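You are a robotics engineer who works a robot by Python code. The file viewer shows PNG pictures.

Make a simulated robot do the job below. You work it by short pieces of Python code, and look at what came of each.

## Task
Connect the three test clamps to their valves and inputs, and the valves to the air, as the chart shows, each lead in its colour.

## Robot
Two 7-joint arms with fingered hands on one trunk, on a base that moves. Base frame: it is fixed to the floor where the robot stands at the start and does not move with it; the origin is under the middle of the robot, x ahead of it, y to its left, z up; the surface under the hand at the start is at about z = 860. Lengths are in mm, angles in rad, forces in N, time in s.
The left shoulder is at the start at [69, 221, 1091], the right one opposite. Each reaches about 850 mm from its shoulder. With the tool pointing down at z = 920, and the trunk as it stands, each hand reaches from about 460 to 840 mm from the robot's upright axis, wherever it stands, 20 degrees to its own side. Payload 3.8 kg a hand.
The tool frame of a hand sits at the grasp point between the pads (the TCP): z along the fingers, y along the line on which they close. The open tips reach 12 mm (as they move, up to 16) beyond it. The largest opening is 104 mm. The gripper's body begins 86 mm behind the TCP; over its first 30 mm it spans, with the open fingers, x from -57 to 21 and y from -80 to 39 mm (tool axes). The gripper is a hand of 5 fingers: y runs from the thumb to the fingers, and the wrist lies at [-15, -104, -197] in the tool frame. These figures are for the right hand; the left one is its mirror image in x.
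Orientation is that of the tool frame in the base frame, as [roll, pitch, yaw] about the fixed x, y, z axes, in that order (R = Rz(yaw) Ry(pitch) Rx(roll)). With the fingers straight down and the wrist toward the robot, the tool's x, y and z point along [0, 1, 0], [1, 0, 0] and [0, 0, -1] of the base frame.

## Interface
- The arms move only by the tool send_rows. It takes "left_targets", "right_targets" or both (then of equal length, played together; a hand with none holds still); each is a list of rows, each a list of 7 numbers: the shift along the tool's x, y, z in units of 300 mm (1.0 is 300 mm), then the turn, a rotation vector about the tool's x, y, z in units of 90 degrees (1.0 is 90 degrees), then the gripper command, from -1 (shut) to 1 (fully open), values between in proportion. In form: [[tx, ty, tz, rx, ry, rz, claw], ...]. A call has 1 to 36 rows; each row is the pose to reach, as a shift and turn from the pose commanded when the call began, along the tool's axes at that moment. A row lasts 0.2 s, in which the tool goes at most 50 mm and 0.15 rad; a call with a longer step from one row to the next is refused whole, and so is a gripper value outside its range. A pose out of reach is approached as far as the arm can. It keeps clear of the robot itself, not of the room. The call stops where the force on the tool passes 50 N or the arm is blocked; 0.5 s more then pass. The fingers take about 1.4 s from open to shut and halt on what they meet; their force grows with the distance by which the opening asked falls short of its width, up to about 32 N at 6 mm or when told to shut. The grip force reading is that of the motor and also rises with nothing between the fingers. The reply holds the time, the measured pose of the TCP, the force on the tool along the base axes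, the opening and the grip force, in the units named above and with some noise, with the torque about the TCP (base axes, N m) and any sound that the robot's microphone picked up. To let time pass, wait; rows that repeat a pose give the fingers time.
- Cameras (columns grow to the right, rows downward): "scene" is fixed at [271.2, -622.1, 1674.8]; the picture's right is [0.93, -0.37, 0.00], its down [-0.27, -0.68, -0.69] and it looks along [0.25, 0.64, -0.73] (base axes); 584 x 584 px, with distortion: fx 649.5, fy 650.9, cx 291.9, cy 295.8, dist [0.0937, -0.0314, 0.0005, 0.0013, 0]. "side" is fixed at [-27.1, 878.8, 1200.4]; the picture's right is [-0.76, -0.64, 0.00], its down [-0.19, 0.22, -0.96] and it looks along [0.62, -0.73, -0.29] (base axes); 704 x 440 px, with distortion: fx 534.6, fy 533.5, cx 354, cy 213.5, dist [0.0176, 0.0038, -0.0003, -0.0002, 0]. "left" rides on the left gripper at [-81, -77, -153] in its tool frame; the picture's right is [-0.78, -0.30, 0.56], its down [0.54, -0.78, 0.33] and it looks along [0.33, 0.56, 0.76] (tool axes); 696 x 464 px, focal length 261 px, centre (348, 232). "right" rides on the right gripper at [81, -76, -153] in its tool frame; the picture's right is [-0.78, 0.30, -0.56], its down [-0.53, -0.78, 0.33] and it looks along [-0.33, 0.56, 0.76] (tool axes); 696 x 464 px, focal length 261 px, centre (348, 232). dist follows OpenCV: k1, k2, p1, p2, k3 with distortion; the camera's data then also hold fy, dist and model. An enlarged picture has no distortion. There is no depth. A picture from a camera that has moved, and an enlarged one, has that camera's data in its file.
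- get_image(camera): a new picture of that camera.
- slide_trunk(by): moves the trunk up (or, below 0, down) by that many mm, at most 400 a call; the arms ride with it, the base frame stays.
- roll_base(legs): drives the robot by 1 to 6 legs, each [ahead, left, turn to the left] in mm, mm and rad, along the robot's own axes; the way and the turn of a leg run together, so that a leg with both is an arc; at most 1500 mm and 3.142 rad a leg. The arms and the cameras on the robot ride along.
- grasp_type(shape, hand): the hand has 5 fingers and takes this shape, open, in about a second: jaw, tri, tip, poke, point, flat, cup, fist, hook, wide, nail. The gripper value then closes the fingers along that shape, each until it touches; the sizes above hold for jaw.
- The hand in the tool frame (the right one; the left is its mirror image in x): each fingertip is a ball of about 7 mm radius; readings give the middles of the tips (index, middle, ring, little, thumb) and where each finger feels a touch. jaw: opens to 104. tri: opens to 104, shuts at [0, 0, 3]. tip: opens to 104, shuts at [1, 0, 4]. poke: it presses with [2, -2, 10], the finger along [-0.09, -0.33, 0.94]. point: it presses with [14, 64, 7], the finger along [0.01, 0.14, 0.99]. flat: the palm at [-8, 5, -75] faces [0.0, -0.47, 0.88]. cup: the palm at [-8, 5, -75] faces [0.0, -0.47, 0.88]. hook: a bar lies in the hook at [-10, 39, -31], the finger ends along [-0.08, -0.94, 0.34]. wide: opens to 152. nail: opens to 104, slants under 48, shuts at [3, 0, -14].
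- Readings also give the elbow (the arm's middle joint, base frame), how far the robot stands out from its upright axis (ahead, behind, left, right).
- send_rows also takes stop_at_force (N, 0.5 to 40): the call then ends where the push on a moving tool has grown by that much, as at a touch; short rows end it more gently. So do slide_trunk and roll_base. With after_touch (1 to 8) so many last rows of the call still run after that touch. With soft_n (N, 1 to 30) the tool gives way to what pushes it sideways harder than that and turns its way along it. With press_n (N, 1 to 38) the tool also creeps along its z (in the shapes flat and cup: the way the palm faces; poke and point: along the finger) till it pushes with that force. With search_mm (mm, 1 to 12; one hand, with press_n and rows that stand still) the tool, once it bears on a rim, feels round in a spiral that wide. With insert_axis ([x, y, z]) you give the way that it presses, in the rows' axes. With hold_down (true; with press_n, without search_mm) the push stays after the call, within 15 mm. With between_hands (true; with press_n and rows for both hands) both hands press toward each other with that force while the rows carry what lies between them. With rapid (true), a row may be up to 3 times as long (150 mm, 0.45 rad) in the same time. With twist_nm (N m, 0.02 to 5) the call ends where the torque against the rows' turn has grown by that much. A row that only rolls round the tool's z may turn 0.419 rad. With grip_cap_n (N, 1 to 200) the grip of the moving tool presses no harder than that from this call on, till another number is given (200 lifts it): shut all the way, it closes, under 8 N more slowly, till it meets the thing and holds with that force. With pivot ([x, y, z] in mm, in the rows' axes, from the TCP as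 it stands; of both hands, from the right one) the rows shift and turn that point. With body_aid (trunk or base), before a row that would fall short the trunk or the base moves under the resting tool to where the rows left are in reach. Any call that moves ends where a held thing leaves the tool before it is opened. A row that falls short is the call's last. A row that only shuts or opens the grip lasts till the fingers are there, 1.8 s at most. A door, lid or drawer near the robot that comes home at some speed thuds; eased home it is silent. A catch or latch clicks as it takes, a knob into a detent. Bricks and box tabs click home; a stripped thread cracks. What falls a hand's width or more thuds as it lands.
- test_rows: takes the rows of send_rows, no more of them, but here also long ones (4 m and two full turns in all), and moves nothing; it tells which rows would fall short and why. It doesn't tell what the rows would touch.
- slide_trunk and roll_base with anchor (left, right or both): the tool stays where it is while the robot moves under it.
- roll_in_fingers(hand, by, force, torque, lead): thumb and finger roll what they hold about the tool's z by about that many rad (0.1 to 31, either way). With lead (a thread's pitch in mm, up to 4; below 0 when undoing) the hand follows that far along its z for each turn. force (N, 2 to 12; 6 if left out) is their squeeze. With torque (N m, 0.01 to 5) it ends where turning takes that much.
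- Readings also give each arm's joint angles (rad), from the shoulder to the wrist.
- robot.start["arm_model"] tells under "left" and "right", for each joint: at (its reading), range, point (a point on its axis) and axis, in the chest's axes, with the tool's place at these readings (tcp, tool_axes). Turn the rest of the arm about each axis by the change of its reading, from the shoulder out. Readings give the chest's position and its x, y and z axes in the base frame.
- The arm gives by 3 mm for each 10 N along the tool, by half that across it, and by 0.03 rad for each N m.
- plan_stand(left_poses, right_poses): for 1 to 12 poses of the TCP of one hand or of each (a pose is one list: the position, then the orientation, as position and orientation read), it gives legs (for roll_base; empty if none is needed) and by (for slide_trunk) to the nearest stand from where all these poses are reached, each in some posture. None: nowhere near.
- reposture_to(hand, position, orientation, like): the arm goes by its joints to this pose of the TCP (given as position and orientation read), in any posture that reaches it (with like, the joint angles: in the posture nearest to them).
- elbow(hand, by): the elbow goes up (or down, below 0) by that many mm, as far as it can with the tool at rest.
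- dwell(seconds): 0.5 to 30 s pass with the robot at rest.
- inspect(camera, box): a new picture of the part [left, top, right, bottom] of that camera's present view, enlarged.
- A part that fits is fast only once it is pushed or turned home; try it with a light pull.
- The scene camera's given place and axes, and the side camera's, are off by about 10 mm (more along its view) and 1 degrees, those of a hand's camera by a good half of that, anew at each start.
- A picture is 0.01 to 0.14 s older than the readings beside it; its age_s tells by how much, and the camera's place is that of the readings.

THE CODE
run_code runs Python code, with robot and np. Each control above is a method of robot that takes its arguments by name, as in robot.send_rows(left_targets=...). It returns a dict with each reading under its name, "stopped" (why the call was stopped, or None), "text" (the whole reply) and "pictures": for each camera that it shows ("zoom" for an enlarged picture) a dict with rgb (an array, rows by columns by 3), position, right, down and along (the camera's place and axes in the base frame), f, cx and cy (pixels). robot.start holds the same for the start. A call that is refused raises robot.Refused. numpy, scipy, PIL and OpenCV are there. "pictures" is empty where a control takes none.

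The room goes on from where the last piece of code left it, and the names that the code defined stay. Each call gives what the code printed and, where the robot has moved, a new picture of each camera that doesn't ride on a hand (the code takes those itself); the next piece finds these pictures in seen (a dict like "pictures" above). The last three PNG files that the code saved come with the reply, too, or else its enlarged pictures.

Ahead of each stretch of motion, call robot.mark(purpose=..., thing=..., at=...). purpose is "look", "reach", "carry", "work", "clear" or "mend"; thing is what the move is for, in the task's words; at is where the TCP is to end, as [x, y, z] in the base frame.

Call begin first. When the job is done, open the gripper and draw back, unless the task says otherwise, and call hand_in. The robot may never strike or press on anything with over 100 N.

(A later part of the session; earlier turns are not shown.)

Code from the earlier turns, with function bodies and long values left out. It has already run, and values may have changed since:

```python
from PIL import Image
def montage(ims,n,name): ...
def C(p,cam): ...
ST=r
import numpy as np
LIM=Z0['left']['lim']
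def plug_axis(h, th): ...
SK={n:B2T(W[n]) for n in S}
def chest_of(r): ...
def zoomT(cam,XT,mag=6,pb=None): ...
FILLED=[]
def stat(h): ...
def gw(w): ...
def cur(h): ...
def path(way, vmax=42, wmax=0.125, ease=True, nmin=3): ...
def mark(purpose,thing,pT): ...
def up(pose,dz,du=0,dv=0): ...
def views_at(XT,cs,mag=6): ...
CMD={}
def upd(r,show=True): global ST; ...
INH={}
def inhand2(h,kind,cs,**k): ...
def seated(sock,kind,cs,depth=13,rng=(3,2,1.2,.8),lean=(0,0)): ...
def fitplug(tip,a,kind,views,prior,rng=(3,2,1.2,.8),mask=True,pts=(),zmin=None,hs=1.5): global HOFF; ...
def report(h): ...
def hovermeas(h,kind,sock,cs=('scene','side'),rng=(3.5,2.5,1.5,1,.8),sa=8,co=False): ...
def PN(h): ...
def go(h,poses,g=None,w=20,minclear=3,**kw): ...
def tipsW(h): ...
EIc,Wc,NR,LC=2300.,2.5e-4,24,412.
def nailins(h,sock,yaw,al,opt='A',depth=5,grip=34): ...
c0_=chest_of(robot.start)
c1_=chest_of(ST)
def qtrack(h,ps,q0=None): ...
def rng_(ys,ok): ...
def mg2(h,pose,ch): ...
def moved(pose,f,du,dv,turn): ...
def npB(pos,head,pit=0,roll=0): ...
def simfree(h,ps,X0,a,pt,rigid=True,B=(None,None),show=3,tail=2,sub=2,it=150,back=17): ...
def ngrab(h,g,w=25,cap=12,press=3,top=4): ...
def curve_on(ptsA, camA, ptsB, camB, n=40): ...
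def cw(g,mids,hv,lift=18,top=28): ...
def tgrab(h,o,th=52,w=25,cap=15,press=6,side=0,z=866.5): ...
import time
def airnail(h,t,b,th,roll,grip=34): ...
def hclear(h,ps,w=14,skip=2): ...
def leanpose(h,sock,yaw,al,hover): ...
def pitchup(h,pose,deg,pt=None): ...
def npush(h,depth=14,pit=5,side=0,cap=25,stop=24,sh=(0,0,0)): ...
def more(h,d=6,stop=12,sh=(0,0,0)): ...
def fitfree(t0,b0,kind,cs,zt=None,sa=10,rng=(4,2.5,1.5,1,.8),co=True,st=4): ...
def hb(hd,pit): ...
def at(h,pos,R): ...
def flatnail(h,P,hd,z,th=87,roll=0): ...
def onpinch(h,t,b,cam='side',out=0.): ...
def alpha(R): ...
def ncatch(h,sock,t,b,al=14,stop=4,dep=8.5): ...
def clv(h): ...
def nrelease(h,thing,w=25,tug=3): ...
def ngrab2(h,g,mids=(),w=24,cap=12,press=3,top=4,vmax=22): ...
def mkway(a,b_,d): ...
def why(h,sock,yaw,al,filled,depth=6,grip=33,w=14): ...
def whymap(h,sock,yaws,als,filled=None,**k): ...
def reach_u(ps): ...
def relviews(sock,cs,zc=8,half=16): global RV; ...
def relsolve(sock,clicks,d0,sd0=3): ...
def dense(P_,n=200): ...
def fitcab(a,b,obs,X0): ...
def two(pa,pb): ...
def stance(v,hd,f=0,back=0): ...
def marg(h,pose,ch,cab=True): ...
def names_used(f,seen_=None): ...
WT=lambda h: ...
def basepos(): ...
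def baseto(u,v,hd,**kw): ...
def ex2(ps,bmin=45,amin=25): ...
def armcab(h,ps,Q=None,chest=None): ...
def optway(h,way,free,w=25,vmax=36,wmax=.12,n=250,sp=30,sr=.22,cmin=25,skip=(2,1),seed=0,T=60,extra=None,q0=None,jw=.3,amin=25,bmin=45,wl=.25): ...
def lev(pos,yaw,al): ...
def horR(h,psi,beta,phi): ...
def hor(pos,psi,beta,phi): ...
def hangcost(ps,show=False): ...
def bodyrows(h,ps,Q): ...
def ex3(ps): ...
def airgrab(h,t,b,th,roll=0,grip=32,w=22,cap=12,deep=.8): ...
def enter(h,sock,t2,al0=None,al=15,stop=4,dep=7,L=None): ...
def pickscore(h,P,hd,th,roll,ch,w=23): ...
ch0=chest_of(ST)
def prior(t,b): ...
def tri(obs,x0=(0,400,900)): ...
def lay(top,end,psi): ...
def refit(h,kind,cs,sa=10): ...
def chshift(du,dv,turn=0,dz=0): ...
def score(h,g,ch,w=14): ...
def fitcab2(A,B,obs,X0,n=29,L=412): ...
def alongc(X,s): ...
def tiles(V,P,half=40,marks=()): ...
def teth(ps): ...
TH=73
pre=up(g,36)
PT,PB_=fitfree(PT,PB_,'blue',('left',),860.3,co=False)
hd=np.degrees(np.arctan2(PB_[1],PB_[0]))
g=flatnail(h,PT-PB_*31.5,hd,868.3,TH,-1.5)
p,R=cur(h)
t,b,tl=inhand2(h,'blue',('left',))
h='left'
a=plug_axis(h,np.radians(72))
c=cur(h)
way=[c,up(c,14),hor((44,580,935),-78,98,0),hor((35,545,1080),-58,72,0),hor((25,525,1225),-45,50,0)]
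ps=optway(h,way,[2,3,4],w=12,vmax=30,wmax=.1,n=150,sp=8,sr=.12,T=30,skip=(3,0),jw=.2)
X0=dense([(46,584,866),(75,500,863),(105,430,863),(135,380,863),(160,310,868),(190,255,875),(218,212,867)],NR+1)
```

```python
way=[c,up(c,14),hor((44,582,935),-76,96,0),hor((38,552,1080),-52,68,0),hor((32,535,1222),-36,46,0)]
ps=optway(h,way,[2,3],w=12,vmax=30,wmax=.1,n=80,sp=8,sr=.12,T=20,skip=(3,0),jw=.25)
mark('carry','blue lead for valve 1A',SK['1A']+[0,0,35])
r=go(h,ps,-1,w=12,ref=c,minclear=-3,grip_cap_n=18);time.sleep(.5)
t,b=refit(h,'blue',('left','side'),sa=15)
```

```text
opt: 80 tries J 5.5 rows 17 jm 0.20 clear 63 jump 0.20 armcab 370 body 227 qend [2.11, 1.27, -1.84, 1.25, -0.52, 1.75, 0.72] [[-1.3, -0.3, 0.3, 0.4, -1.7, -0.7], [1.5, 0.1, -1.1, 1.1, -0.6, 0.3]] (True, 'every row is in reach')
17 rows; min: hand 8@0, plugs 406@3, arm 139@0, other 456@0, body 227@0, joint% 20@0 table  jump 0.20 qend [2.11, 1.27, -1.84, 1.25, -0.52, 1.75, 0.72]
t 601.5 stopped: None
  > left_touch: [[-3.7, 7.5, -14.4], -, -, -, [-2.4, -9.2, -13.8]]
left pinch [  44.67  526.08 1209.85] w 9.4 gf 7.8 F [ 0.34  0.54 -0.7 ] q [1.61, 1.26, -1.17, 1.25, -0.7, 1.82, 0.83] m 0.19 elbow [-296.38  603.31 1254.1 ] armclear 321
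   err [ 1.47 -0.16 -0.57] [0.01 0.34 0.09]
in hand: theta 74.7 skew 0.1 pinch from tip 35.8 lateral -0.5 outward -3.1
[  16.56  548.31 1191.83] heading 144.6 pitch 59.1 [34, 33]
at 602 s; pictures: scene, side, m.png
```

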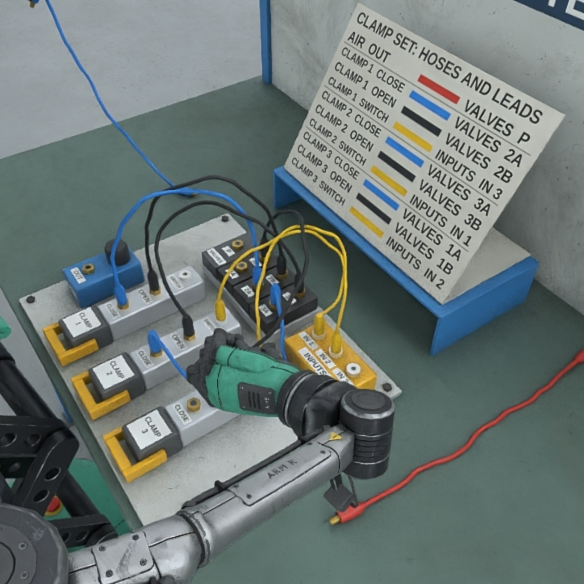

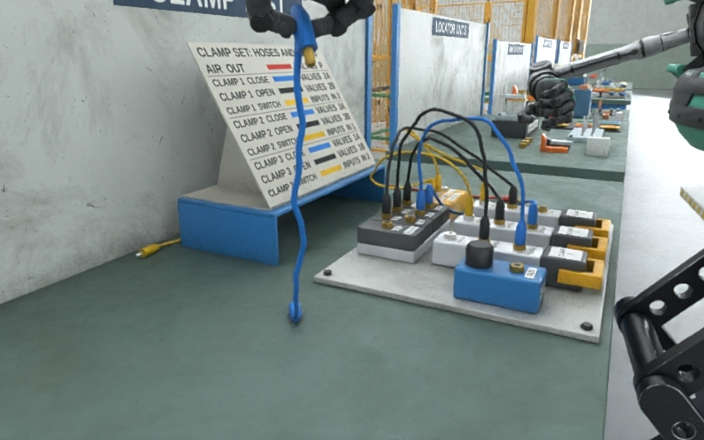

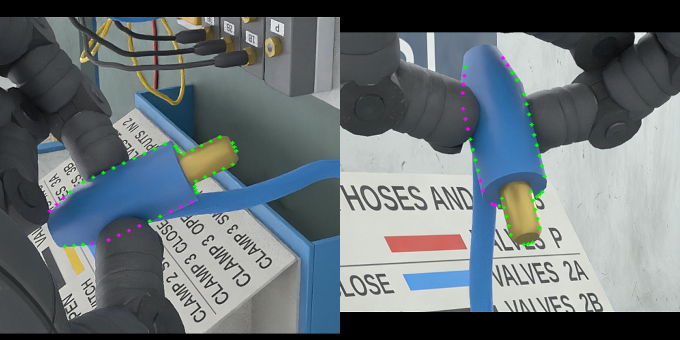

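```python
h='left';c=cur(h);p,R=c;a=plug_axis(h,np.radians(74));INH[h]=(PN(h)+a*33,a)
x,e=tri([(C(seen['scene'],'scene'),(170,183)),(C(seen['side'],'side'),(294,320))],(140,370,870));print(x,e)
pr=p+R@(PN(h)-a*16);X1=dense([pr,(pr+x)/2-[8,-12,10],x],NR+1)
hov=leanpose(h,'1A',-46,17,12)
for nm,mids in dict(a=[hor((-10,420,1130),-42,30,0),hor((10,260,1040),-48,18,0),hor((75,125,1015),-48,16,0)],b=[hor((40,400,1190),-42,30,0),hor((60,240,1130),-48,18,0),hor((100,100,1050),-48,16,0)]).items():
    ps=path([c,*mids,up(hov,22),hov],vmax=32,wmax=.11);Q=qtrack(h,ps);print(nm,len(ps),np.minimum(Q-LIM[:,0],LIM[:,1]-Q).min(1).round(2),hclear(h,ps).round(),armcab(h,ps,Q).min())
    out2=simfree(h,ps,X1,INH[h][1],PN(h),rigid=False,show=0)
    for X in out2[::6]+out2[-1:]:
        d=X[1]-X[0];print(X[0].round(),'exit %.0f/%.0f'%(np.degrees(np.arctan2(d[1],d[0])),np.degrees(np.arcsin(-d[2]/np.linalg.norm(d)))),X[6].round(),X[12].round(),X[18].round(),X[-1].round())
```

```text
[146.2  389.05 874.19] [-0.6  0.9 -0.5 -0.5]
a 21 [0.22 0.31 0.42 0.52 0.61 0.66 0.61 0.58 0.56 0.55 0.55 0.55 0.57 0.6  0.65 0.72 0.79 0.87 0.85 0.83 0.83] [348. 332. 313. 294. 274. 245. 214. 184. 155. 127. 102.  85.  79.  66.  43.  21.   7.  -2. -10.   4.  10.] 134.72224349331302
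[  36.  524. 1231.] exit -48/79 [  51.  508. 1130.] [  72.  483. 1033.] [103. 446. 942.] [144. 397. 861.]
[   2.  461. 1178.] exit 140/79 [  -9.  472. 1077.] [  5. 468. 976.] [ 63. 440. 897.] [147. 395. 860.]
[  -6.  386. 1125.] exit 165/66 [ -40.  396. 1029.] [-27. 404. 929.] [ 53. 404. 870.] [155. 394. 862.]
[   2.  307. 1076.] exit 165/56 [-44. 326. 987.] [-28. 364. 897.] [ 62. 393. 863.] [165. 399. 862.]
[  23.  221. 1049.] exit 146/58 [-15. 258. 961.] [ -3. 325. 887.] [ 74. 385. 863.] [174. 410. 862.]
[  67.  139. 1035.] exit 117/63 [ 49. 187. 946.] [ 58. 265. 882.] [105. 353. 863.] [177. 426. 862.]
[ 115.   60. 1016.] exit 82/41 [126. 139. 951.] [140. 228. 901.] [156. 325. 872.] [175. 426. 861.]
[117.  57. 988.] exit 82/44 [129. 134. 921.] [143. 225. 877.] [158. 326. 863.] [175. 428. 862.]
[117.  57. 988.] exit 82/44 [129. 134. 921.] [143. 225. 877.] [158. 326. 863.] [175. 428. 862.]
b 21 [0.22 0.3  0.4  0.5  0.6  0.69 0.73 0.69 0.66 0.64 0.64 0.64 0.65 0.68 0.72 0.77 0.83 0.9  0.96 0.94 0.93] [352. 348. 341. 322. 299. 277. 248. 219. 190. 161. 132. 104.  79.  56.  29.   6.  -6. -12. -12.   4.  10.] 134.7259559117969
[  40.  522. 1235.] exit -49/79 [  54.  506. 1134.] [  74.  482. 1036.] [103. 446. 944.] [142. 400. 861.]
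[  41.  440. 1218.] exit 139/77 [  27.  454. 1117.] [  32.  456. 1015.] [ 74. 436. 924.] [145. 398. 860.]
[  46.  355. 1194.] exit -172/70 [  16.  351. 1095.] [ 13. 355. 993.] [ 63. 373. 907.] [150. 398. 860.]
[  55.  272. 1162.] exit -142/77 [  40.  261. 1061.] [ 46. 274. 960.] [ 90. 328. 887.] [155. 403. 860.]
[  71.  191. 1125.] exit 145/87 [  69.  199. 1022.] [ 81. 238. 929.] [114. 316. 874.] [157. 409. 861.]
[  94.  116. 1080.] exit 85/70 [ 99. 156. 986.] [111. 222. 908.] [131. 314. 869.] [158. 413. 862.]
[ 117.   57. 1016.] exit 86/51 [123. 126. 939.] [131. 212. 885.] [143. 312. 864.] [157. 414. 862.]
[117.  57. 988.] exit 88/44 [121. 134. 921.] [129. 227. 877.] [142. 328. 863.] [159. 429. 862.]
[117.  57. 988.] exit 88/44 [121. 134. 921.] [129. 227. 877.] [142. 328. 863.] [159. 429. 862.]
at 602 s; pictures: none, as the robot has not moved
```

```python
mids=[hor((-10,425,1125),-42,30,0),hor((15,270,1025),-48,18,0),hor((85,125,990),-48,16,0)]
ps=optway(h,[c,*mids,up(hov,8),hov],[2,3],w=12,vmax=30,wmax=.11,n=100,sp=10,sr=.06,T=25,cmin=12,skip=(0,2),jw=.2)
print(hclear(h,ps).round())
r=go(h,ps,-1,w=12,ref=c,minclear=3);time.sleep(1.3)
t,b=hovermeas(h,'blue','1A',co=True,sa=12)
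```

```text
opt: 100 tries J 6.6 rows 22 jm 0.22 clear 12 jump 0.60 armcab 135 body 133 qend [0.72, 0.38, -0.91, 1.49, -1.22, 0.88, 0.5] [[-0.6, -0.2, -0.2, 1.0, -0.6, 0.5], [0.9, 0.1, -2.2, -0.5, 0.2, -0.1]] (True, 'every row is in reach')
[348. 333. 313. 294. 275. 247. 222. 192. 163. 134. 106.  80.  60.  49.  42.  40.  40.  43.  31.  12.   4.  10.]
22 rows; min: hand 40@16, plugs 19@21, arm 88@21, other 270@20, body 133@21, joint% 22@0 knob  jump 0.60 qend [0.72, 0.38, -0.91, 1.49, -1.22, 0.88, 0.5]
t 606.5 stopped: None
  > left_touch: [[-2.6, 7.0, -14.5], -, -, -, [-1.5, -9.0, -15.1]]
left pinch [129.57  43.21 967.8 ] w 8.8 gf 8.3 F [ 0.34 -0.29  0.1 ] q [1.18, 0.54, -1.55, 1.5, -0.45, 0.59, 0.11] m 0.94 elbow [-152.83  475.81 1126.6 ] armclear 79
   err [ 0.32 -0.46 -0.45] [-0.13 -0.19  0.1 ]
in hand: theta 70.0 skew -3.0 pinch from tip 31.3 lateral -4.8 outward -2.2
tip-socket [ 5.81  4.08 13.48] lean [ 4.41 -0.17] edges [11, 1, 31] sd [0.45 0.64 0.47 0.67 0.71] [array([-2.83,  0.63,  1.  ])]
at 607 s; pictures: scene, side, m.png
```

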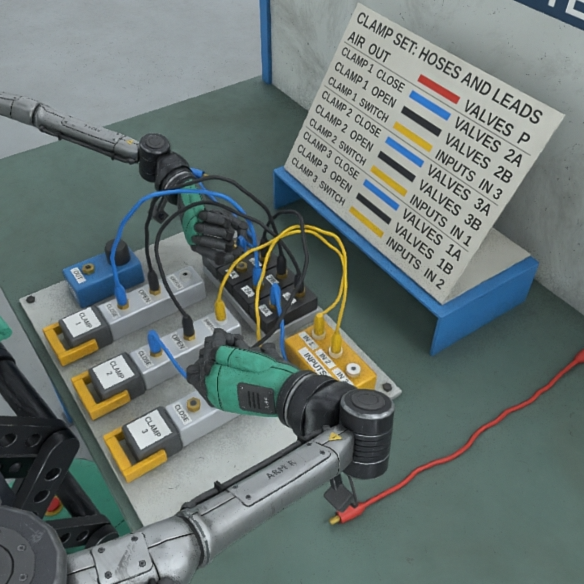

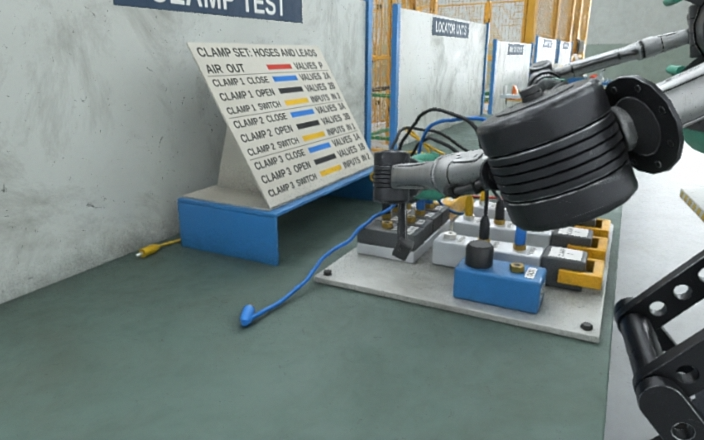

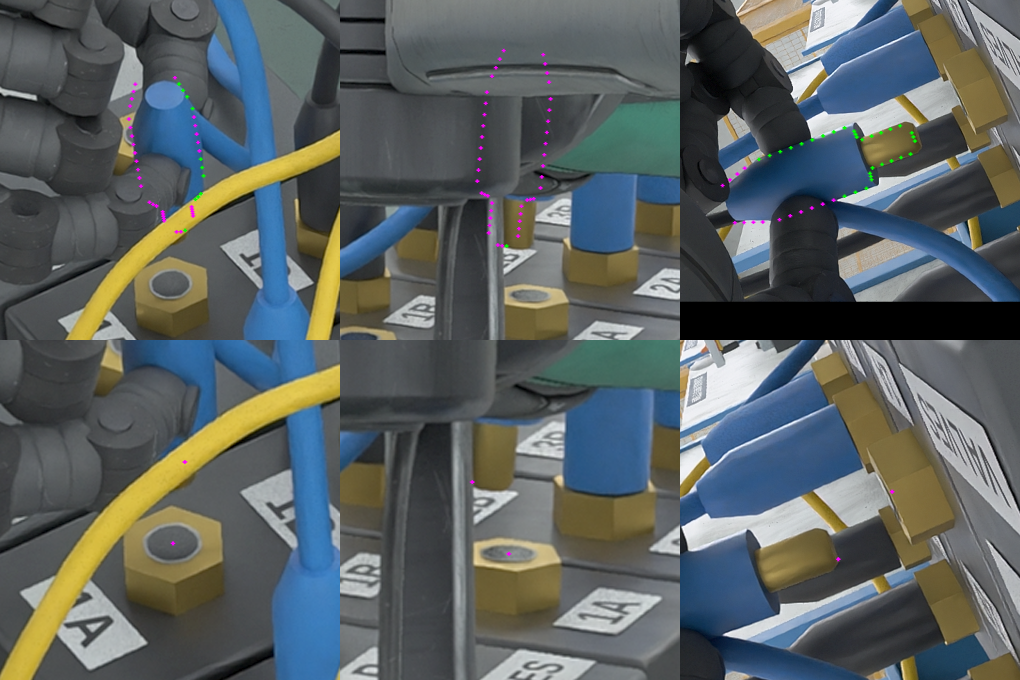

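```python
relviews('1A',('side','left','scene'),zc=9,half=18);I,T=tipsW(h);print((I+T)/2-SK['1A'])
```

```text
[ 1.5  -0.79 44.55]
at 607 s; pictures: a.png
```

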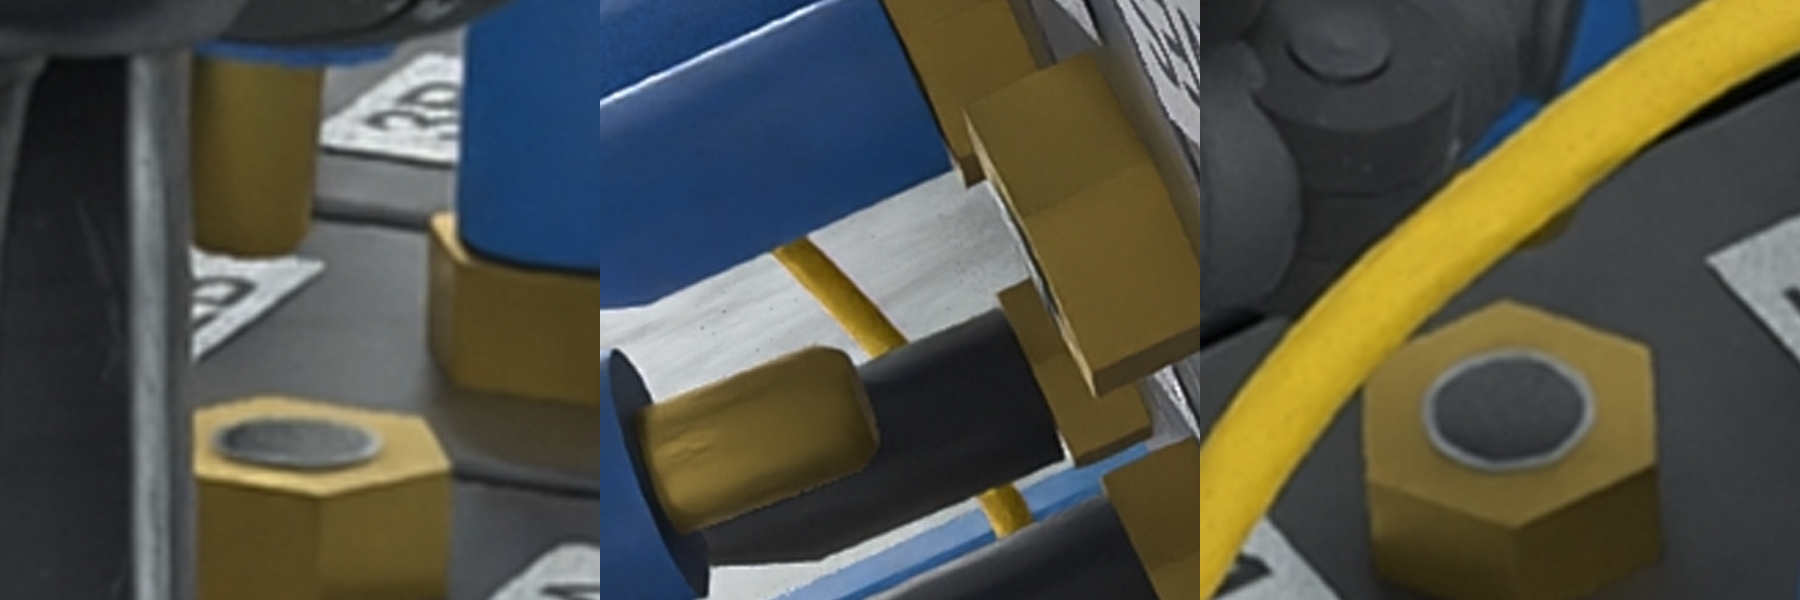

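```python
t2=relsolve('1A',[((296,443),(248,243)),((1027,257),(860,402)),((1509,410),(1516,200))],np.array([3,0,13.]))
I,T=tipsW(h);b2=t2-(I+T)/2;print(np.degrees(b2[:2]/np.linalg.norm(b2)),np.linalg.norm(b2))
```

```text
offset [ 2.89  2.88 12.91] sd [0.19 0.33 0.19] res [-1.4 -0.2 -0.9 -0.  -0.5  1.3 -0.   1.  -0. ]
[2.49 6.59] 31.88094387375149
at 607 s; pictures: none, as the robot has not moved
```

```python
mark('work','blue lead into valve 1A',SK['1A']+[0,0,22])
r=enter(h,'1A',t2,al0=17,al=17,stop=4.5)
relviews('1A',('side','left','scene'),zc=10,half=22)
```

```text
L 31.9 lean now [2.5 6.6] at entry [2.3 6.7]
clear [11. 13. 16. 18. 17. 17. 17. 17. 18. 19. 19. 19.]
t 609.7 stopped: stopped in row 12 (left hand): the force on the tool changed by as much as was asked; the commanded pose now lies on the row's line, as far along as the tool got
  > left_touch: [[-3.9, 7.0, -13.3], -, -, -, [-1.1, -7.7, -14.9]]
left pinch [128.43  43.19 952.29] w 8.4 gf 18.1 F [-0.64 -2.21  1.  ] q [1.14, 0.52, -1.54, 1.47, -0.45, 0.59, 0.08] m 0.92 elbow [-153.61  467.97 1115.9 ] armclear 67
   err [ 0.37 -0.82  4.22] [-0.01 -0.06  0.05]
pinch over socket [-0.34 -0.83 28.04]
at 610 s; pictures: scene, side, a.png
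```

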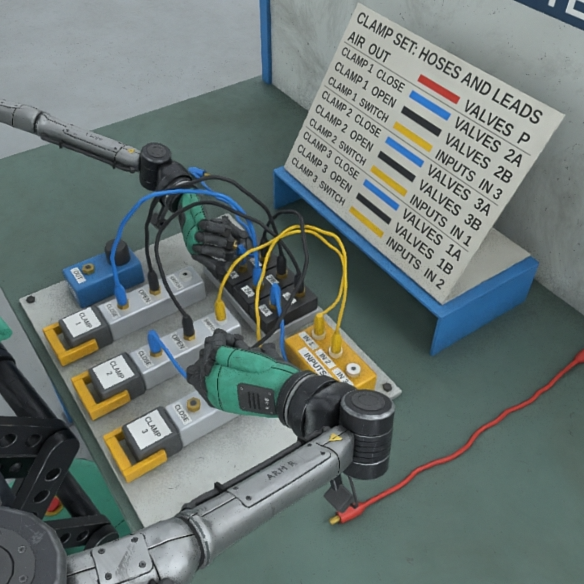

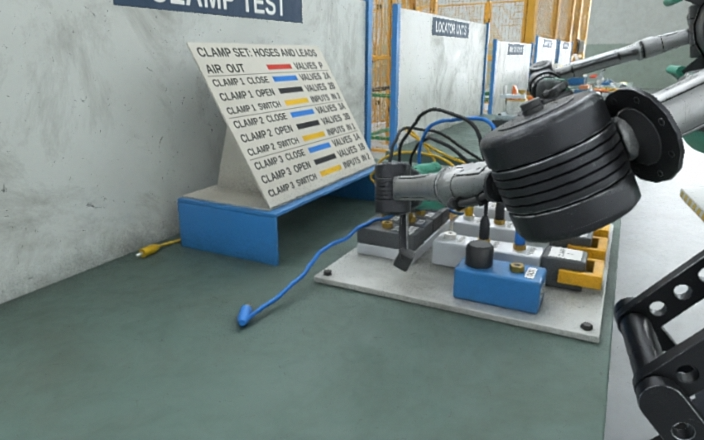

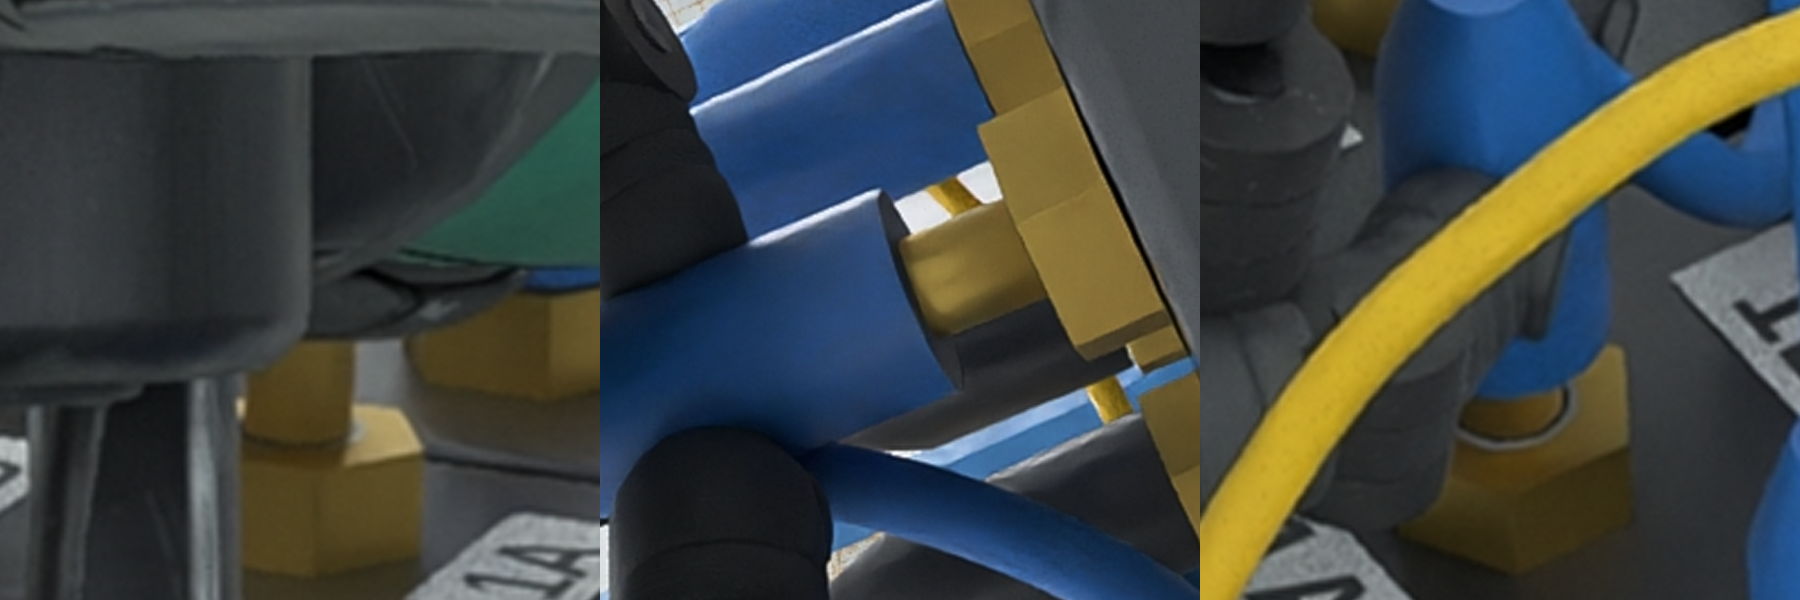

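```python
r=npush(h,18,4,side=2.6,stop=22,sh=(.3,1.0,0));I,T=tipsW(h);print((I+T)/2-SK['1A'])
```

```text
clear [5.97]
t 611.8 stopped: None
  > left_touch: [[-3.6, 7.6, -14.1], -, -, -, [0.0, -7.0, -15.4]]
  > heard: snap
left pinch [127.85  45.74 938.34] w 8.4 gf 24.9 F [-1.91 -6.12 14.8 ] q [1.18, 0.5, -1.59, 1.44, -0.47, 0.6, 0.15] m 0.90 elbow [-148.78  467.51 1123.  ] armclear 74
   err [-2.45 -0.55  5.3 ] [-0.04  0.05 -0.04]
[-3.2, 12.1, -12.6] [0.1, -12.8, -15.9]
[-0.69  1.07 16.89]
at 612 s; pictures: scene, side
```

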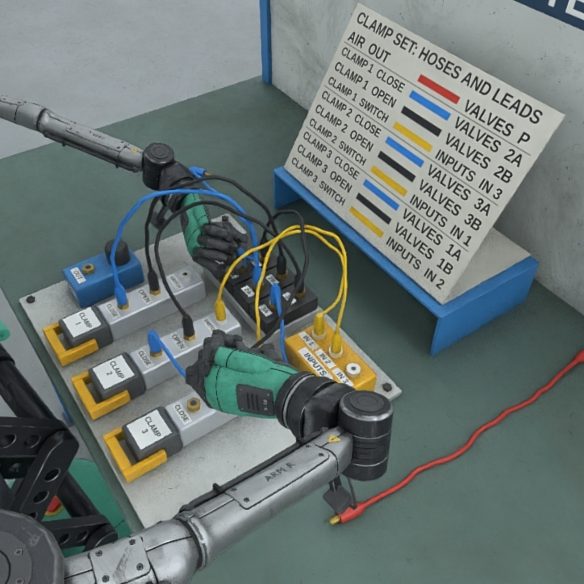

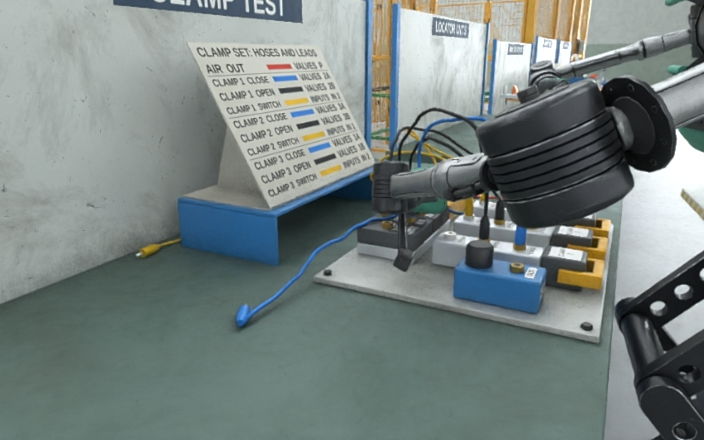

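```python
r=nrelease(h,'blue lead in valve 1A',w=21,tug=2.5);FILLED.append('1A')
c=cur(h);z=c[1][:,2]
b1=(c[0]-z*32+[0,0,8],c[1]);b2=hor((80,150,985),-50,26,0);b3=hor((120,255,1010),-62,48,0)
ps=path([c,b1,b2,b3],vmax=34);Q=qtrack(h,ps);print(hclear(h,ps,22).round(),np.minimum(Q-LIM[:,0],LIM[:,1]-Q).min(1).round(2))
mark('clear','blue lead in valve 1A',b3[0])
r=go(h,ps,gw(24),w=22,minclear=-5,ref=c);time.sleep(.8)
t,b,tl=seated('1A','blue',('scene','side','left'));montage(tl,3,'m.png')
zl=C(robot.get_image(camera='left')['pictures']['left'],'left');zs=zoomT('side',(170,260,900),2.2);zc=zoomT('scene',(170,260,900),3)
Image.fromarray(np.hstack([zl['rgb'],np.pad(zs['rgb'],((0,22),(0,0),(0,0)))])).save('a.png');Image.fromarray(zc['rgb']).save('c.png')
```

```text
t 613.4 stopped: None
  > left_mean force: [-0.13, 0.28, 0.23]
  > right_mean force: [0.15, 0.28, -0.09]
left pinch [128.1   47.63 937.93] w 22.1 gf 0.1 F [-0.19  0.05 -0.4 ] q [1.19, 0.52, -1.6, 1.46, -0.48, 0.59, 0.16] m 0.92 elbow [-148.61  470.76 1125.6 ] armclear 73
   err [ 2.71  2.45 -8.2 ] [ 0.22 -0.07 -0.1 ]
[  3.  11.  23.  40.  60.  81.  97. 112. 117.] [0.94 0.91 0.86 0.84 0.87 0.84 0.79 0.66 0.62]
9 rows; min: hand 21@0, plugs 1@0, arm 73@0, other 280@0, body 204@0, joint% 62@8 valves  jump 0.18 qend [1.6, 0.63, -1.79, 1.19, -0.55, 1.39, 0.44]
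t 615.6 stopped: None
left pinch [126.96 242.34 998.39] w 24.2 gf 0.0 F [ 0.71 -0.48  0.  ] q [1.57, 0.64, -1.73, 1.19, -0.58, 1.41, 0.46] m 0.60 elbow [-147.57  502.83 1220.3 ] armclear 233
   err [ 0.92 -0.21  0.43] [-0.28 -0.07 -0.26]
1A depth 13.0 lean [ 1.75 -4.24] edges [26, 26, 24] sd [0.12 0.18 0.18 0.32 0.45]
at 616 s; pictures: scene, side, m.png, a.png, c.png
```

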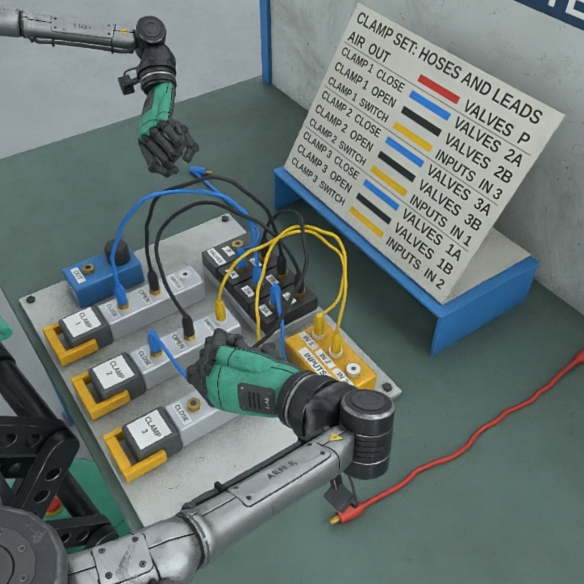

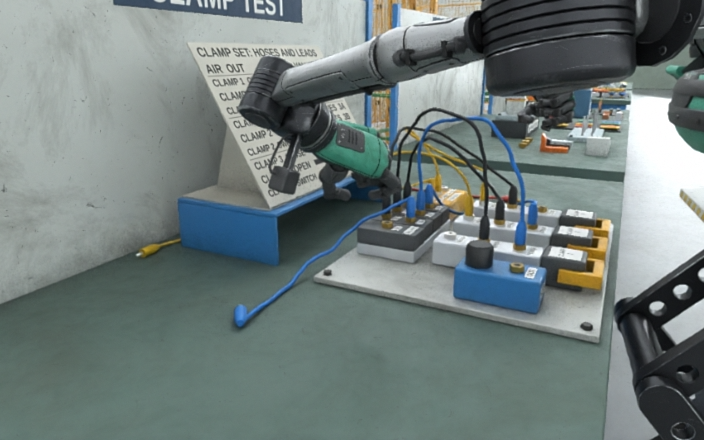

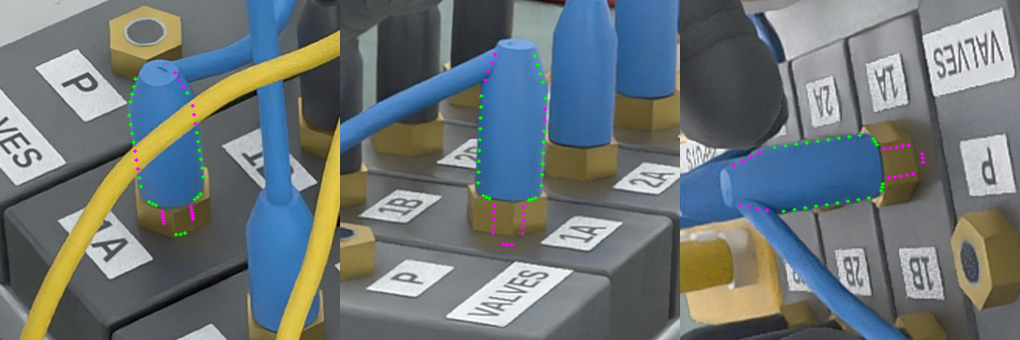

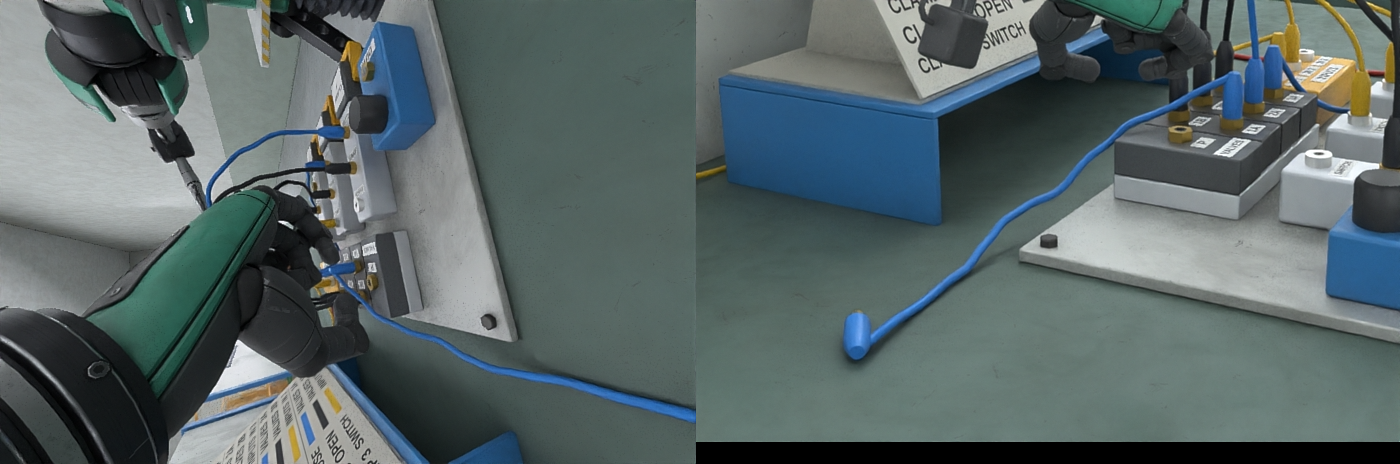

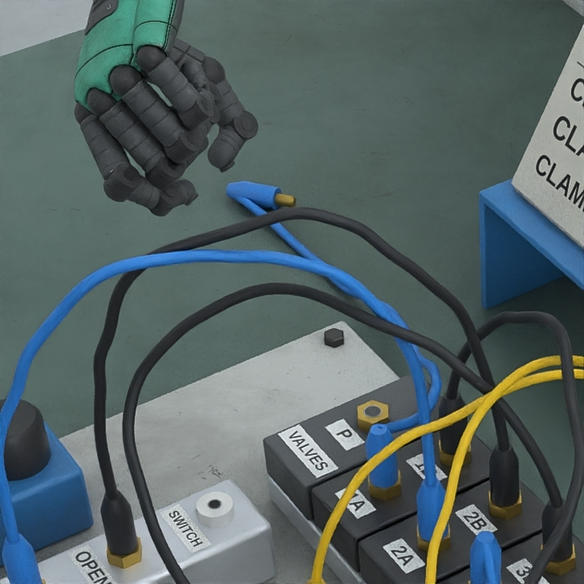

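```python
A_=SK['1A']+[-1,2.5,34];B_,e=tri([(zs,(856-696,353)),(zc,(230,190))],(200,450,868));print(B_,e)
XK=fitcab2(A_,B_,[(zl,[(332,272),(345,286),(360,300),(380,318),(410,332),(440,342),(465,358),(490,368),(530,376),(570,382),(610,395),(650,404),(695,415),(800,440),(900,462)]),(zs,[(x-696,y) for x,y in[(1234,74),(1215,84),(1190,97),(1160,111),(1130,123),(1108,143),(1085,160),(1060,189),(1030,204),(1005,219),(985,243),(965,271),(940,289),(910,311),(875,338),(858,353)]]),(zc,[(380,428),(405,423),(428,410),(437,385),(428,360),(405,328),(375,305),(340,283),(310,258),(280,230),(255,208),(232,190)])],[A_,(160,100,940),(200,220,880),(205,330,864),B_],L=418)
print(XK.round().astype(int).tolist())
for s_ in(80,100,120,140,160):
    P,d=alongc(XK,s_);print(s_,P,'hd %.0f pitch %.0f'%(np.degrees(np.arctan2(d[1],d[0])),np.degrees(np.arcsin(-d[2]))))
P,d=alongc(XK,110);V=views_at(P,('scene','side','left'),4);tiles(V,P,70,[(dense(XK,60),(255,0,255)),(P,(0,255,0))])
```

```text
[208.18 418.95 867.55] [-0.1 -0.  -0.   0.1]
rms 0.46 len 428
[[116, 60, 960], [129, 64, 953], [141, 69, 946], [152, 76, 939], [163, 85, 933], [173, 96, 929], [182, 107, 924], [189, 119, 917], [195, 131, 910], [201, 143, 903], [207, 154, 894], [212, 165, 885], [217, 179, 882], [220, 194, 881], [221, 209, 882], [222, 224, 880], [223, 239, 877], [222, 254, 872], [222, 269, 868], [220, 283, 865], [220, 298, 863], [220, 314, 863], [218, 329, 864], [216, 344, 866], [213, 359, 867], [211, 374, 869], [208, 389, 871], [206, 404, 871], [208, 419, 868]]
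80 [216.02 340.64 865.2 ] hd 98 pitch -6
100 [218.91 320.93 863.18] hd 98 pitch -5
120 [220.45 301.02 862.58] hd 91 pitch 1
140 [220.45 281.24 865.14] hd 93 pitch 12
160 [222.08 261.92 870.15] hd 94 pitch 15
at 616 s; pictures: a.png
```

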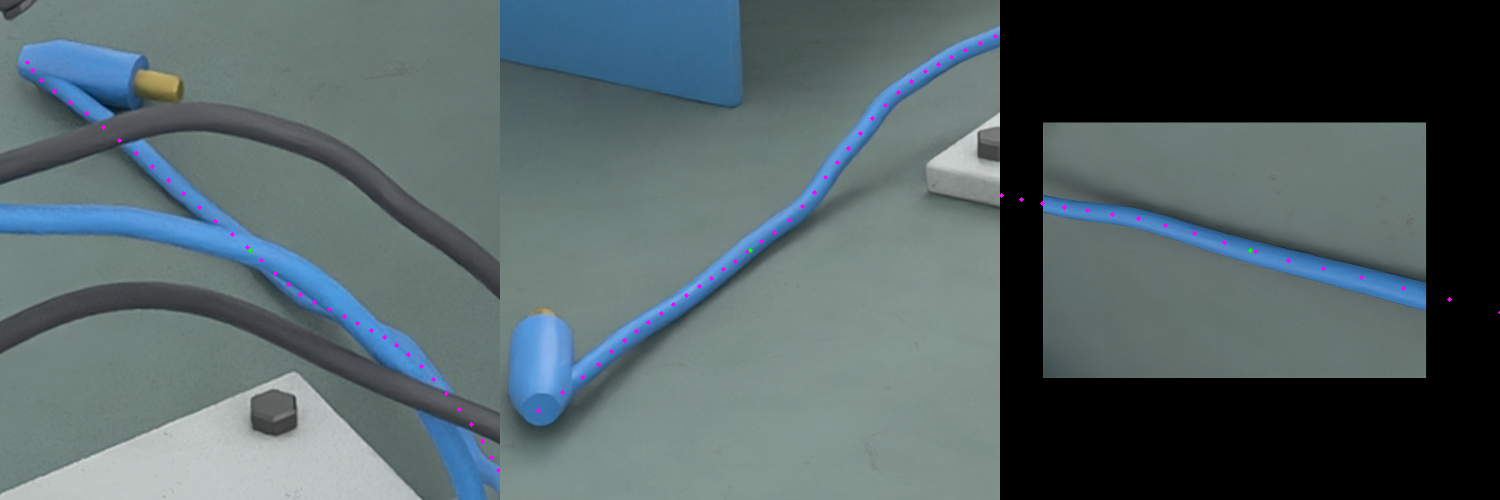

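```python
h='left';P,d=alongc(XK,136);print(P)
for psi in(-75,-65,-55,-45):
    print(psi,[(beta,score(h,hor(np.r_[P[:2],868],psi,beta,0),ch0)[:4],float(hclear(h,[up(hor(np.r_[P[:2],868],psi,beta,0),4)],22)[0].round())) for beta in(45,60,75,90,105)])
print([ (f,[score(h,hor(np.r_[P[:2],868],psi,70,0),stance(97,8,f)[0])[:4] for psi in(-80,-70,-60,-50)]) for f in(0,.5,1)])
```

```text
[220.4  285.15 864.39]
-75 [(45, '   -', 4.0), (60, '   -', 4.0), (75, '   -', 4.0), (90, '   -', 4.0), (105, '   -', -10.0)]
-65 [(45, '   -', 4.0), (60, '   -', 4.0), (75, '   -', 4.0), (90, '   -', 4.0), (105, '   -', 4.0)]
-55 [(45, '   -', 4.0), (60, '   -', 4.0), (75, '   -', 4.0), (90, '   -', 4.0), (105, '   -', 3.0)]
-45 [(45, '   -', 4.0), (60, '   -', 4.0), (75, '   -', 4.0), (90, '   -', 4.0), (105, '   -', 4.0)]
[(0, ['   -', '   -', '   -', '   -']), (0.5, ['   -', '   -', '   -', '   -']), (1, ['   -', '   -', '0.16', '0.42'])]
at 616 s; pictures: none, as the robot has not moved
```

```python
print(c0_[0].round(),c1_[0].round())
for f in(.6,.8,1,1.2):
    ch=stance(97,8,f)[0];h='left';print('f',f,ch[0].round())
    print('  grab',[(psi,beta,score(h,hor(np.r_[P[:2],868],psi,beta,0),ch)[:4]) for psi in(-65,-55,-45) for beta in(55,75,95)])
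    print('  L top',[score(h,hor((110,110,1205),psi,100,0),ch) for psi in(-20,0)],'hand-over',[score(h,hor((70,-25,1175),psi,beta,0),ch) for psi in(15,30) for beta in(85,100)])
    h='right';print('  R',[score(h,hor((-35,-65,1100),psi,17,0),ch) for psi in(55,70)],'C3C',[score(h,nailins(h,'C3C',yw,17),ch) for yw in(45,55,65)],'now',score(h,cur(h),ch))
whymap('right','C3C',range(25,86,10),(12,17,22))
```

```text
[-348.   35. 1099.] [-394.   45. 1258.]
f 0.6 [-358.   97. 1163.]
  grab [(-65, 55, '   -'), (-65, 75, '   -'), (-65, 95, '   -'), (-55, 55, '   -'), (-55, 75, '   -'), (-55, 95, '   -'), (-45, 55, '0.64'), (-45, 75, '   -'), (-45, 95, '   -')]
  L top ['0.27/ 74/259', '0.57/120/279'] hand-over ['0.23/ 34/213', '0.32/ 54/207', '0.14/ 81/192', '0.14/ 19/207']
  R ['0.12/257/203', '0.28/276/180'] C3C ['0.18/239/183', '0.27/246/175', '0.35/291/167'] now 0.35/313/276
f 0.8 [-348.   99. 1131.]
  grab [(-65, 55, '   -'), (-65, 75, '   -'), (-65, 95, '   -'), (-55, 55, '0.47'), (-55, 75, '   -'), (-55, 95, '   -'), (-45, 55, '0.66'), (-45, 75, '0.35'), (-45, 95, '   -')]
  L top ['0.20/ 59/243', '0.52/102/274'] hand-over ['0.20/ 19/213', '0.23/ 46/204', '0.13/ 66/183', '0.13/ 95/163']
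  R ['0.11/253/203', '0.26/273/180'] C3C ['0.12/228/183', '0.21/256/175', '0.29/281/167'] now 0.31/309/276
f 1 [-339.  101. 1099.]
  grab [(-65, 55, '0.26'), (-65, 75, '   -'), (-65, 95, '   -'), (-55, 55, '0.50'), (-55, 75, '0.19'), (-55, 95, '   -'), (-45, 55, '0.69'), (-45, 75, '0.42'), (-45, 95, '   -')]
  L top ['0.11/ 42/220', '0.45/ 82/266'] hand-over ['0.10/ 16/207', '0.22/ 25/200', '0.12/ 52/165', '0.14/ 79/146']
  R ['0.11/252/203', '0.26/270/180'] C3C ['0.07/232/183', '0.15/252/175', '0.24/272/167'] now 0.26/307/276
Traceback (most recent call last):
  File "code380", line 4, in <module>
    ch=stance(97,8,f)[0];h='left';print('f',f,ch[0].round())
       ~~~~~~^^^^^^^^
  File "code275", line 3, in stance
    r_=np.radians(hd);u=-234-(121*np.cos(r_)+103*abs(np.sin(r_)))-back;return chestz(f,hd+13.7,u+376,v-43),u
                                                                              ~~~~~~^^^^^^^^^^^^^^^^^^^^^^
  File "code145", line 5, in chestz
    p=c1_[0]+(c0_[0]-c1_[0])*f;R=mixR(c1_[1],c0_[1],f);o_=B2T(np.array([0,0,0.]));Z=Rz(np.radians(turn));q=o_+Z@(p-o_);return q+[du,dv,0],Z@R
                                 ~~~~^^^^^^^^^^^^^^^^^
  File "code31", line 4, in mixR
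    def mixR(A,B,t):return Slerp([0,1],Rot.from_matrix([A,B]))(t).as_matrix()
                           ~~~~~~~~~~~~~~~~~~~~~~~~~~~~~~~~~~~^^^
ValueError: Interpolation times must be within the range [0, 1], both inclusive.
at 616 s; pictures: none, as the robot has not moved
```

```python
h='left';c=cur(h);print(chest_of(ST)[0]);P,d=alongc(XK,136)
PSI,BETA=-58,56
g0=hor(np.r_[P[:2]+[-8,10],1022],PSI,BETA,0);print(score(h,g0,chest_of(ST)),score(h,hor(np.r_[P[:2],868],PSI,BETA,0),stance(97,8,.94)[0]))
ps=path([c,g0],vmax=30,nmin=3);print(hclear(h,ps+[up(g0,-130)],24).round())
mark('reach','blue lead from valve 1A',hor(np.r_[P[:2],868],PSI,BETA,0)[0])
r=go(h,ps,gw(22),w=22,ref=c)
r=upd(robot.slide_trunk(by=-132,anchor='right'));CMD['left']=CMD['right']=None;print(r['stopped']);stat('left');stat('right');print(chest_of(ST)[0])
time.sleep(.3);V=views_at(P,('scene','side','left'),5);I,T=tipsW(h);tiles(V,P,55,[(dense(XK,80),(255,0,255)),(P,(0,255,0)),(np.array([I,T]),(255,0,0))])
```

```text
[-382.54   95.45 1243.2 ]
   -    0.43/208/276
[124. 125. 116. 112. 111. 111.  24.]
6 rows; min: hand 99@0, plugs 175@0, arm 211@3, other 428@3, body 172@3, joint% 28@3 table NaN jump 0.35 qend [nan, nan, nan, nan, nan, nan, nan]
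Traceback (most recent call last):
  File "code381", line 7, in <module>
    r=go(h,ps,gw(22),w=22,ref=c)
  File "code94", line 7, in go
    if not okk or np.nanmin(o[:,2])<15 or np.nanmin(o[:,3])<15 or o[:,0].min()<minclear:raise RuntimeError('not run: '+t)
                                                                                        ^^^^^^^^^^^^^^^^^^^^^^^^^^^^^^^^^
RuntimeError: not run: left hand would fall short: row 5, 6 (row 5: the arm is stretched; short by 10.0 mm and 0.017 rad; the last pose is in reach with the trunk moved by -50.0 mm; with body_aid the robot looks for a place from which the rows are in reach)
at 616 s; pictures: scene, side
```

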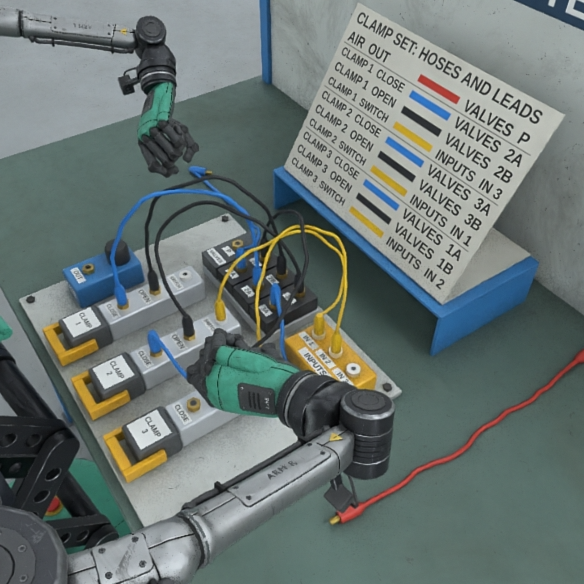

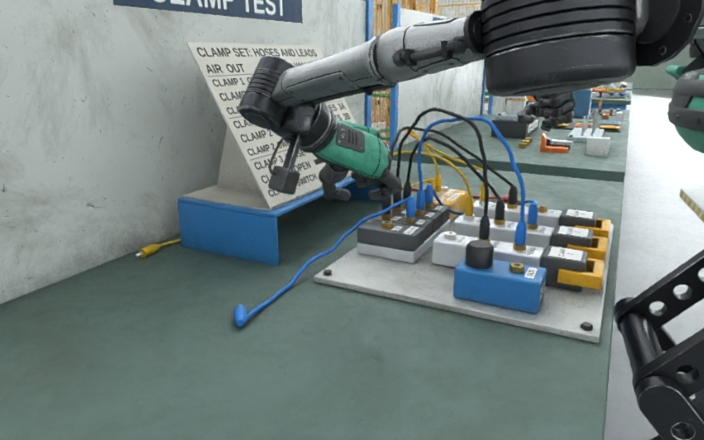

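```python
r=upd(robot.slide_trunk(by=-135,anchor='both'));CMD['left']=CMD['right']=None;print(r['stopped']);stat('left');stat('right');print(chest_of(ST)[0])
h='left';c=cur(h);gc=hor(np.r_[P[:2],868],PSI,BETA,0);pre=(gc[0]+[-6,6,26],gc[1])
ps=path([c,(gc[0]+[-25,8,75],gc[1]),pre],vmax=32);print(hclear(h,ps,22).round())
r=go(h,ps,gw(22),w=22,ref=c)
time.sleep(.3);V=views_at(P,('scene','side','left'),5);I,T=tipsW(h);tiles(V,P,55,[(dense(XK,80),(255,0,255)),(P,(0,255,0)),(np.array([I,T]),(255,0,0))])
```

```text
t 618.2 stopped: None
None
left pinch [126.55 243.17 999.98] w 24.2 gf 0.1 F [-0.68 -0.25  0.  ] q [1.94, 0.79, -1.64, 1.45, -0.54, 1.47, 0.74] m 0.54 elbow [-135.73  543.28 1135.6 ] armclear 194
right pinch [ -36.91 -188.62 1070.92] w 22.7 gf 0.1 F [0.75 0.13 0.  ] q [1.61, 2.07, -1.32, 1.99, -0.13, 1.75, 0.22] m 0.25 elbow [-347.34 -396.04 1124.9 ] armclear 155
[-342.5   101.31 1105.9 ]
[123. 121. 107.  91.  70.  48.  32.  26.]
8 rows; min: hand 27@7, plugs 176@0, arm 133@7, other 439@7, body 196@7, joint% 37@7 table  jump 0.13 qend [1.74, 0.41, -1.69, 0.74, -0.66, 1.64, 0.53]
t 620.1 stopped: None
left pinch [218.69 279.03 877.35] w 22.9 gf 0.1 F [-0.83  0.41  0.6 ] q [1.74, 0.42, -1.71, 0.75, -0.64, 1.63, 0.52] m 0.37 elbow [ -69.    452.35 1087.6 ] armclear 129
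   err [-1.62 -1.66 -2.79] [-0.12  0.24 -0.31]
at 620 s; pictures: scene, side, a.png
```

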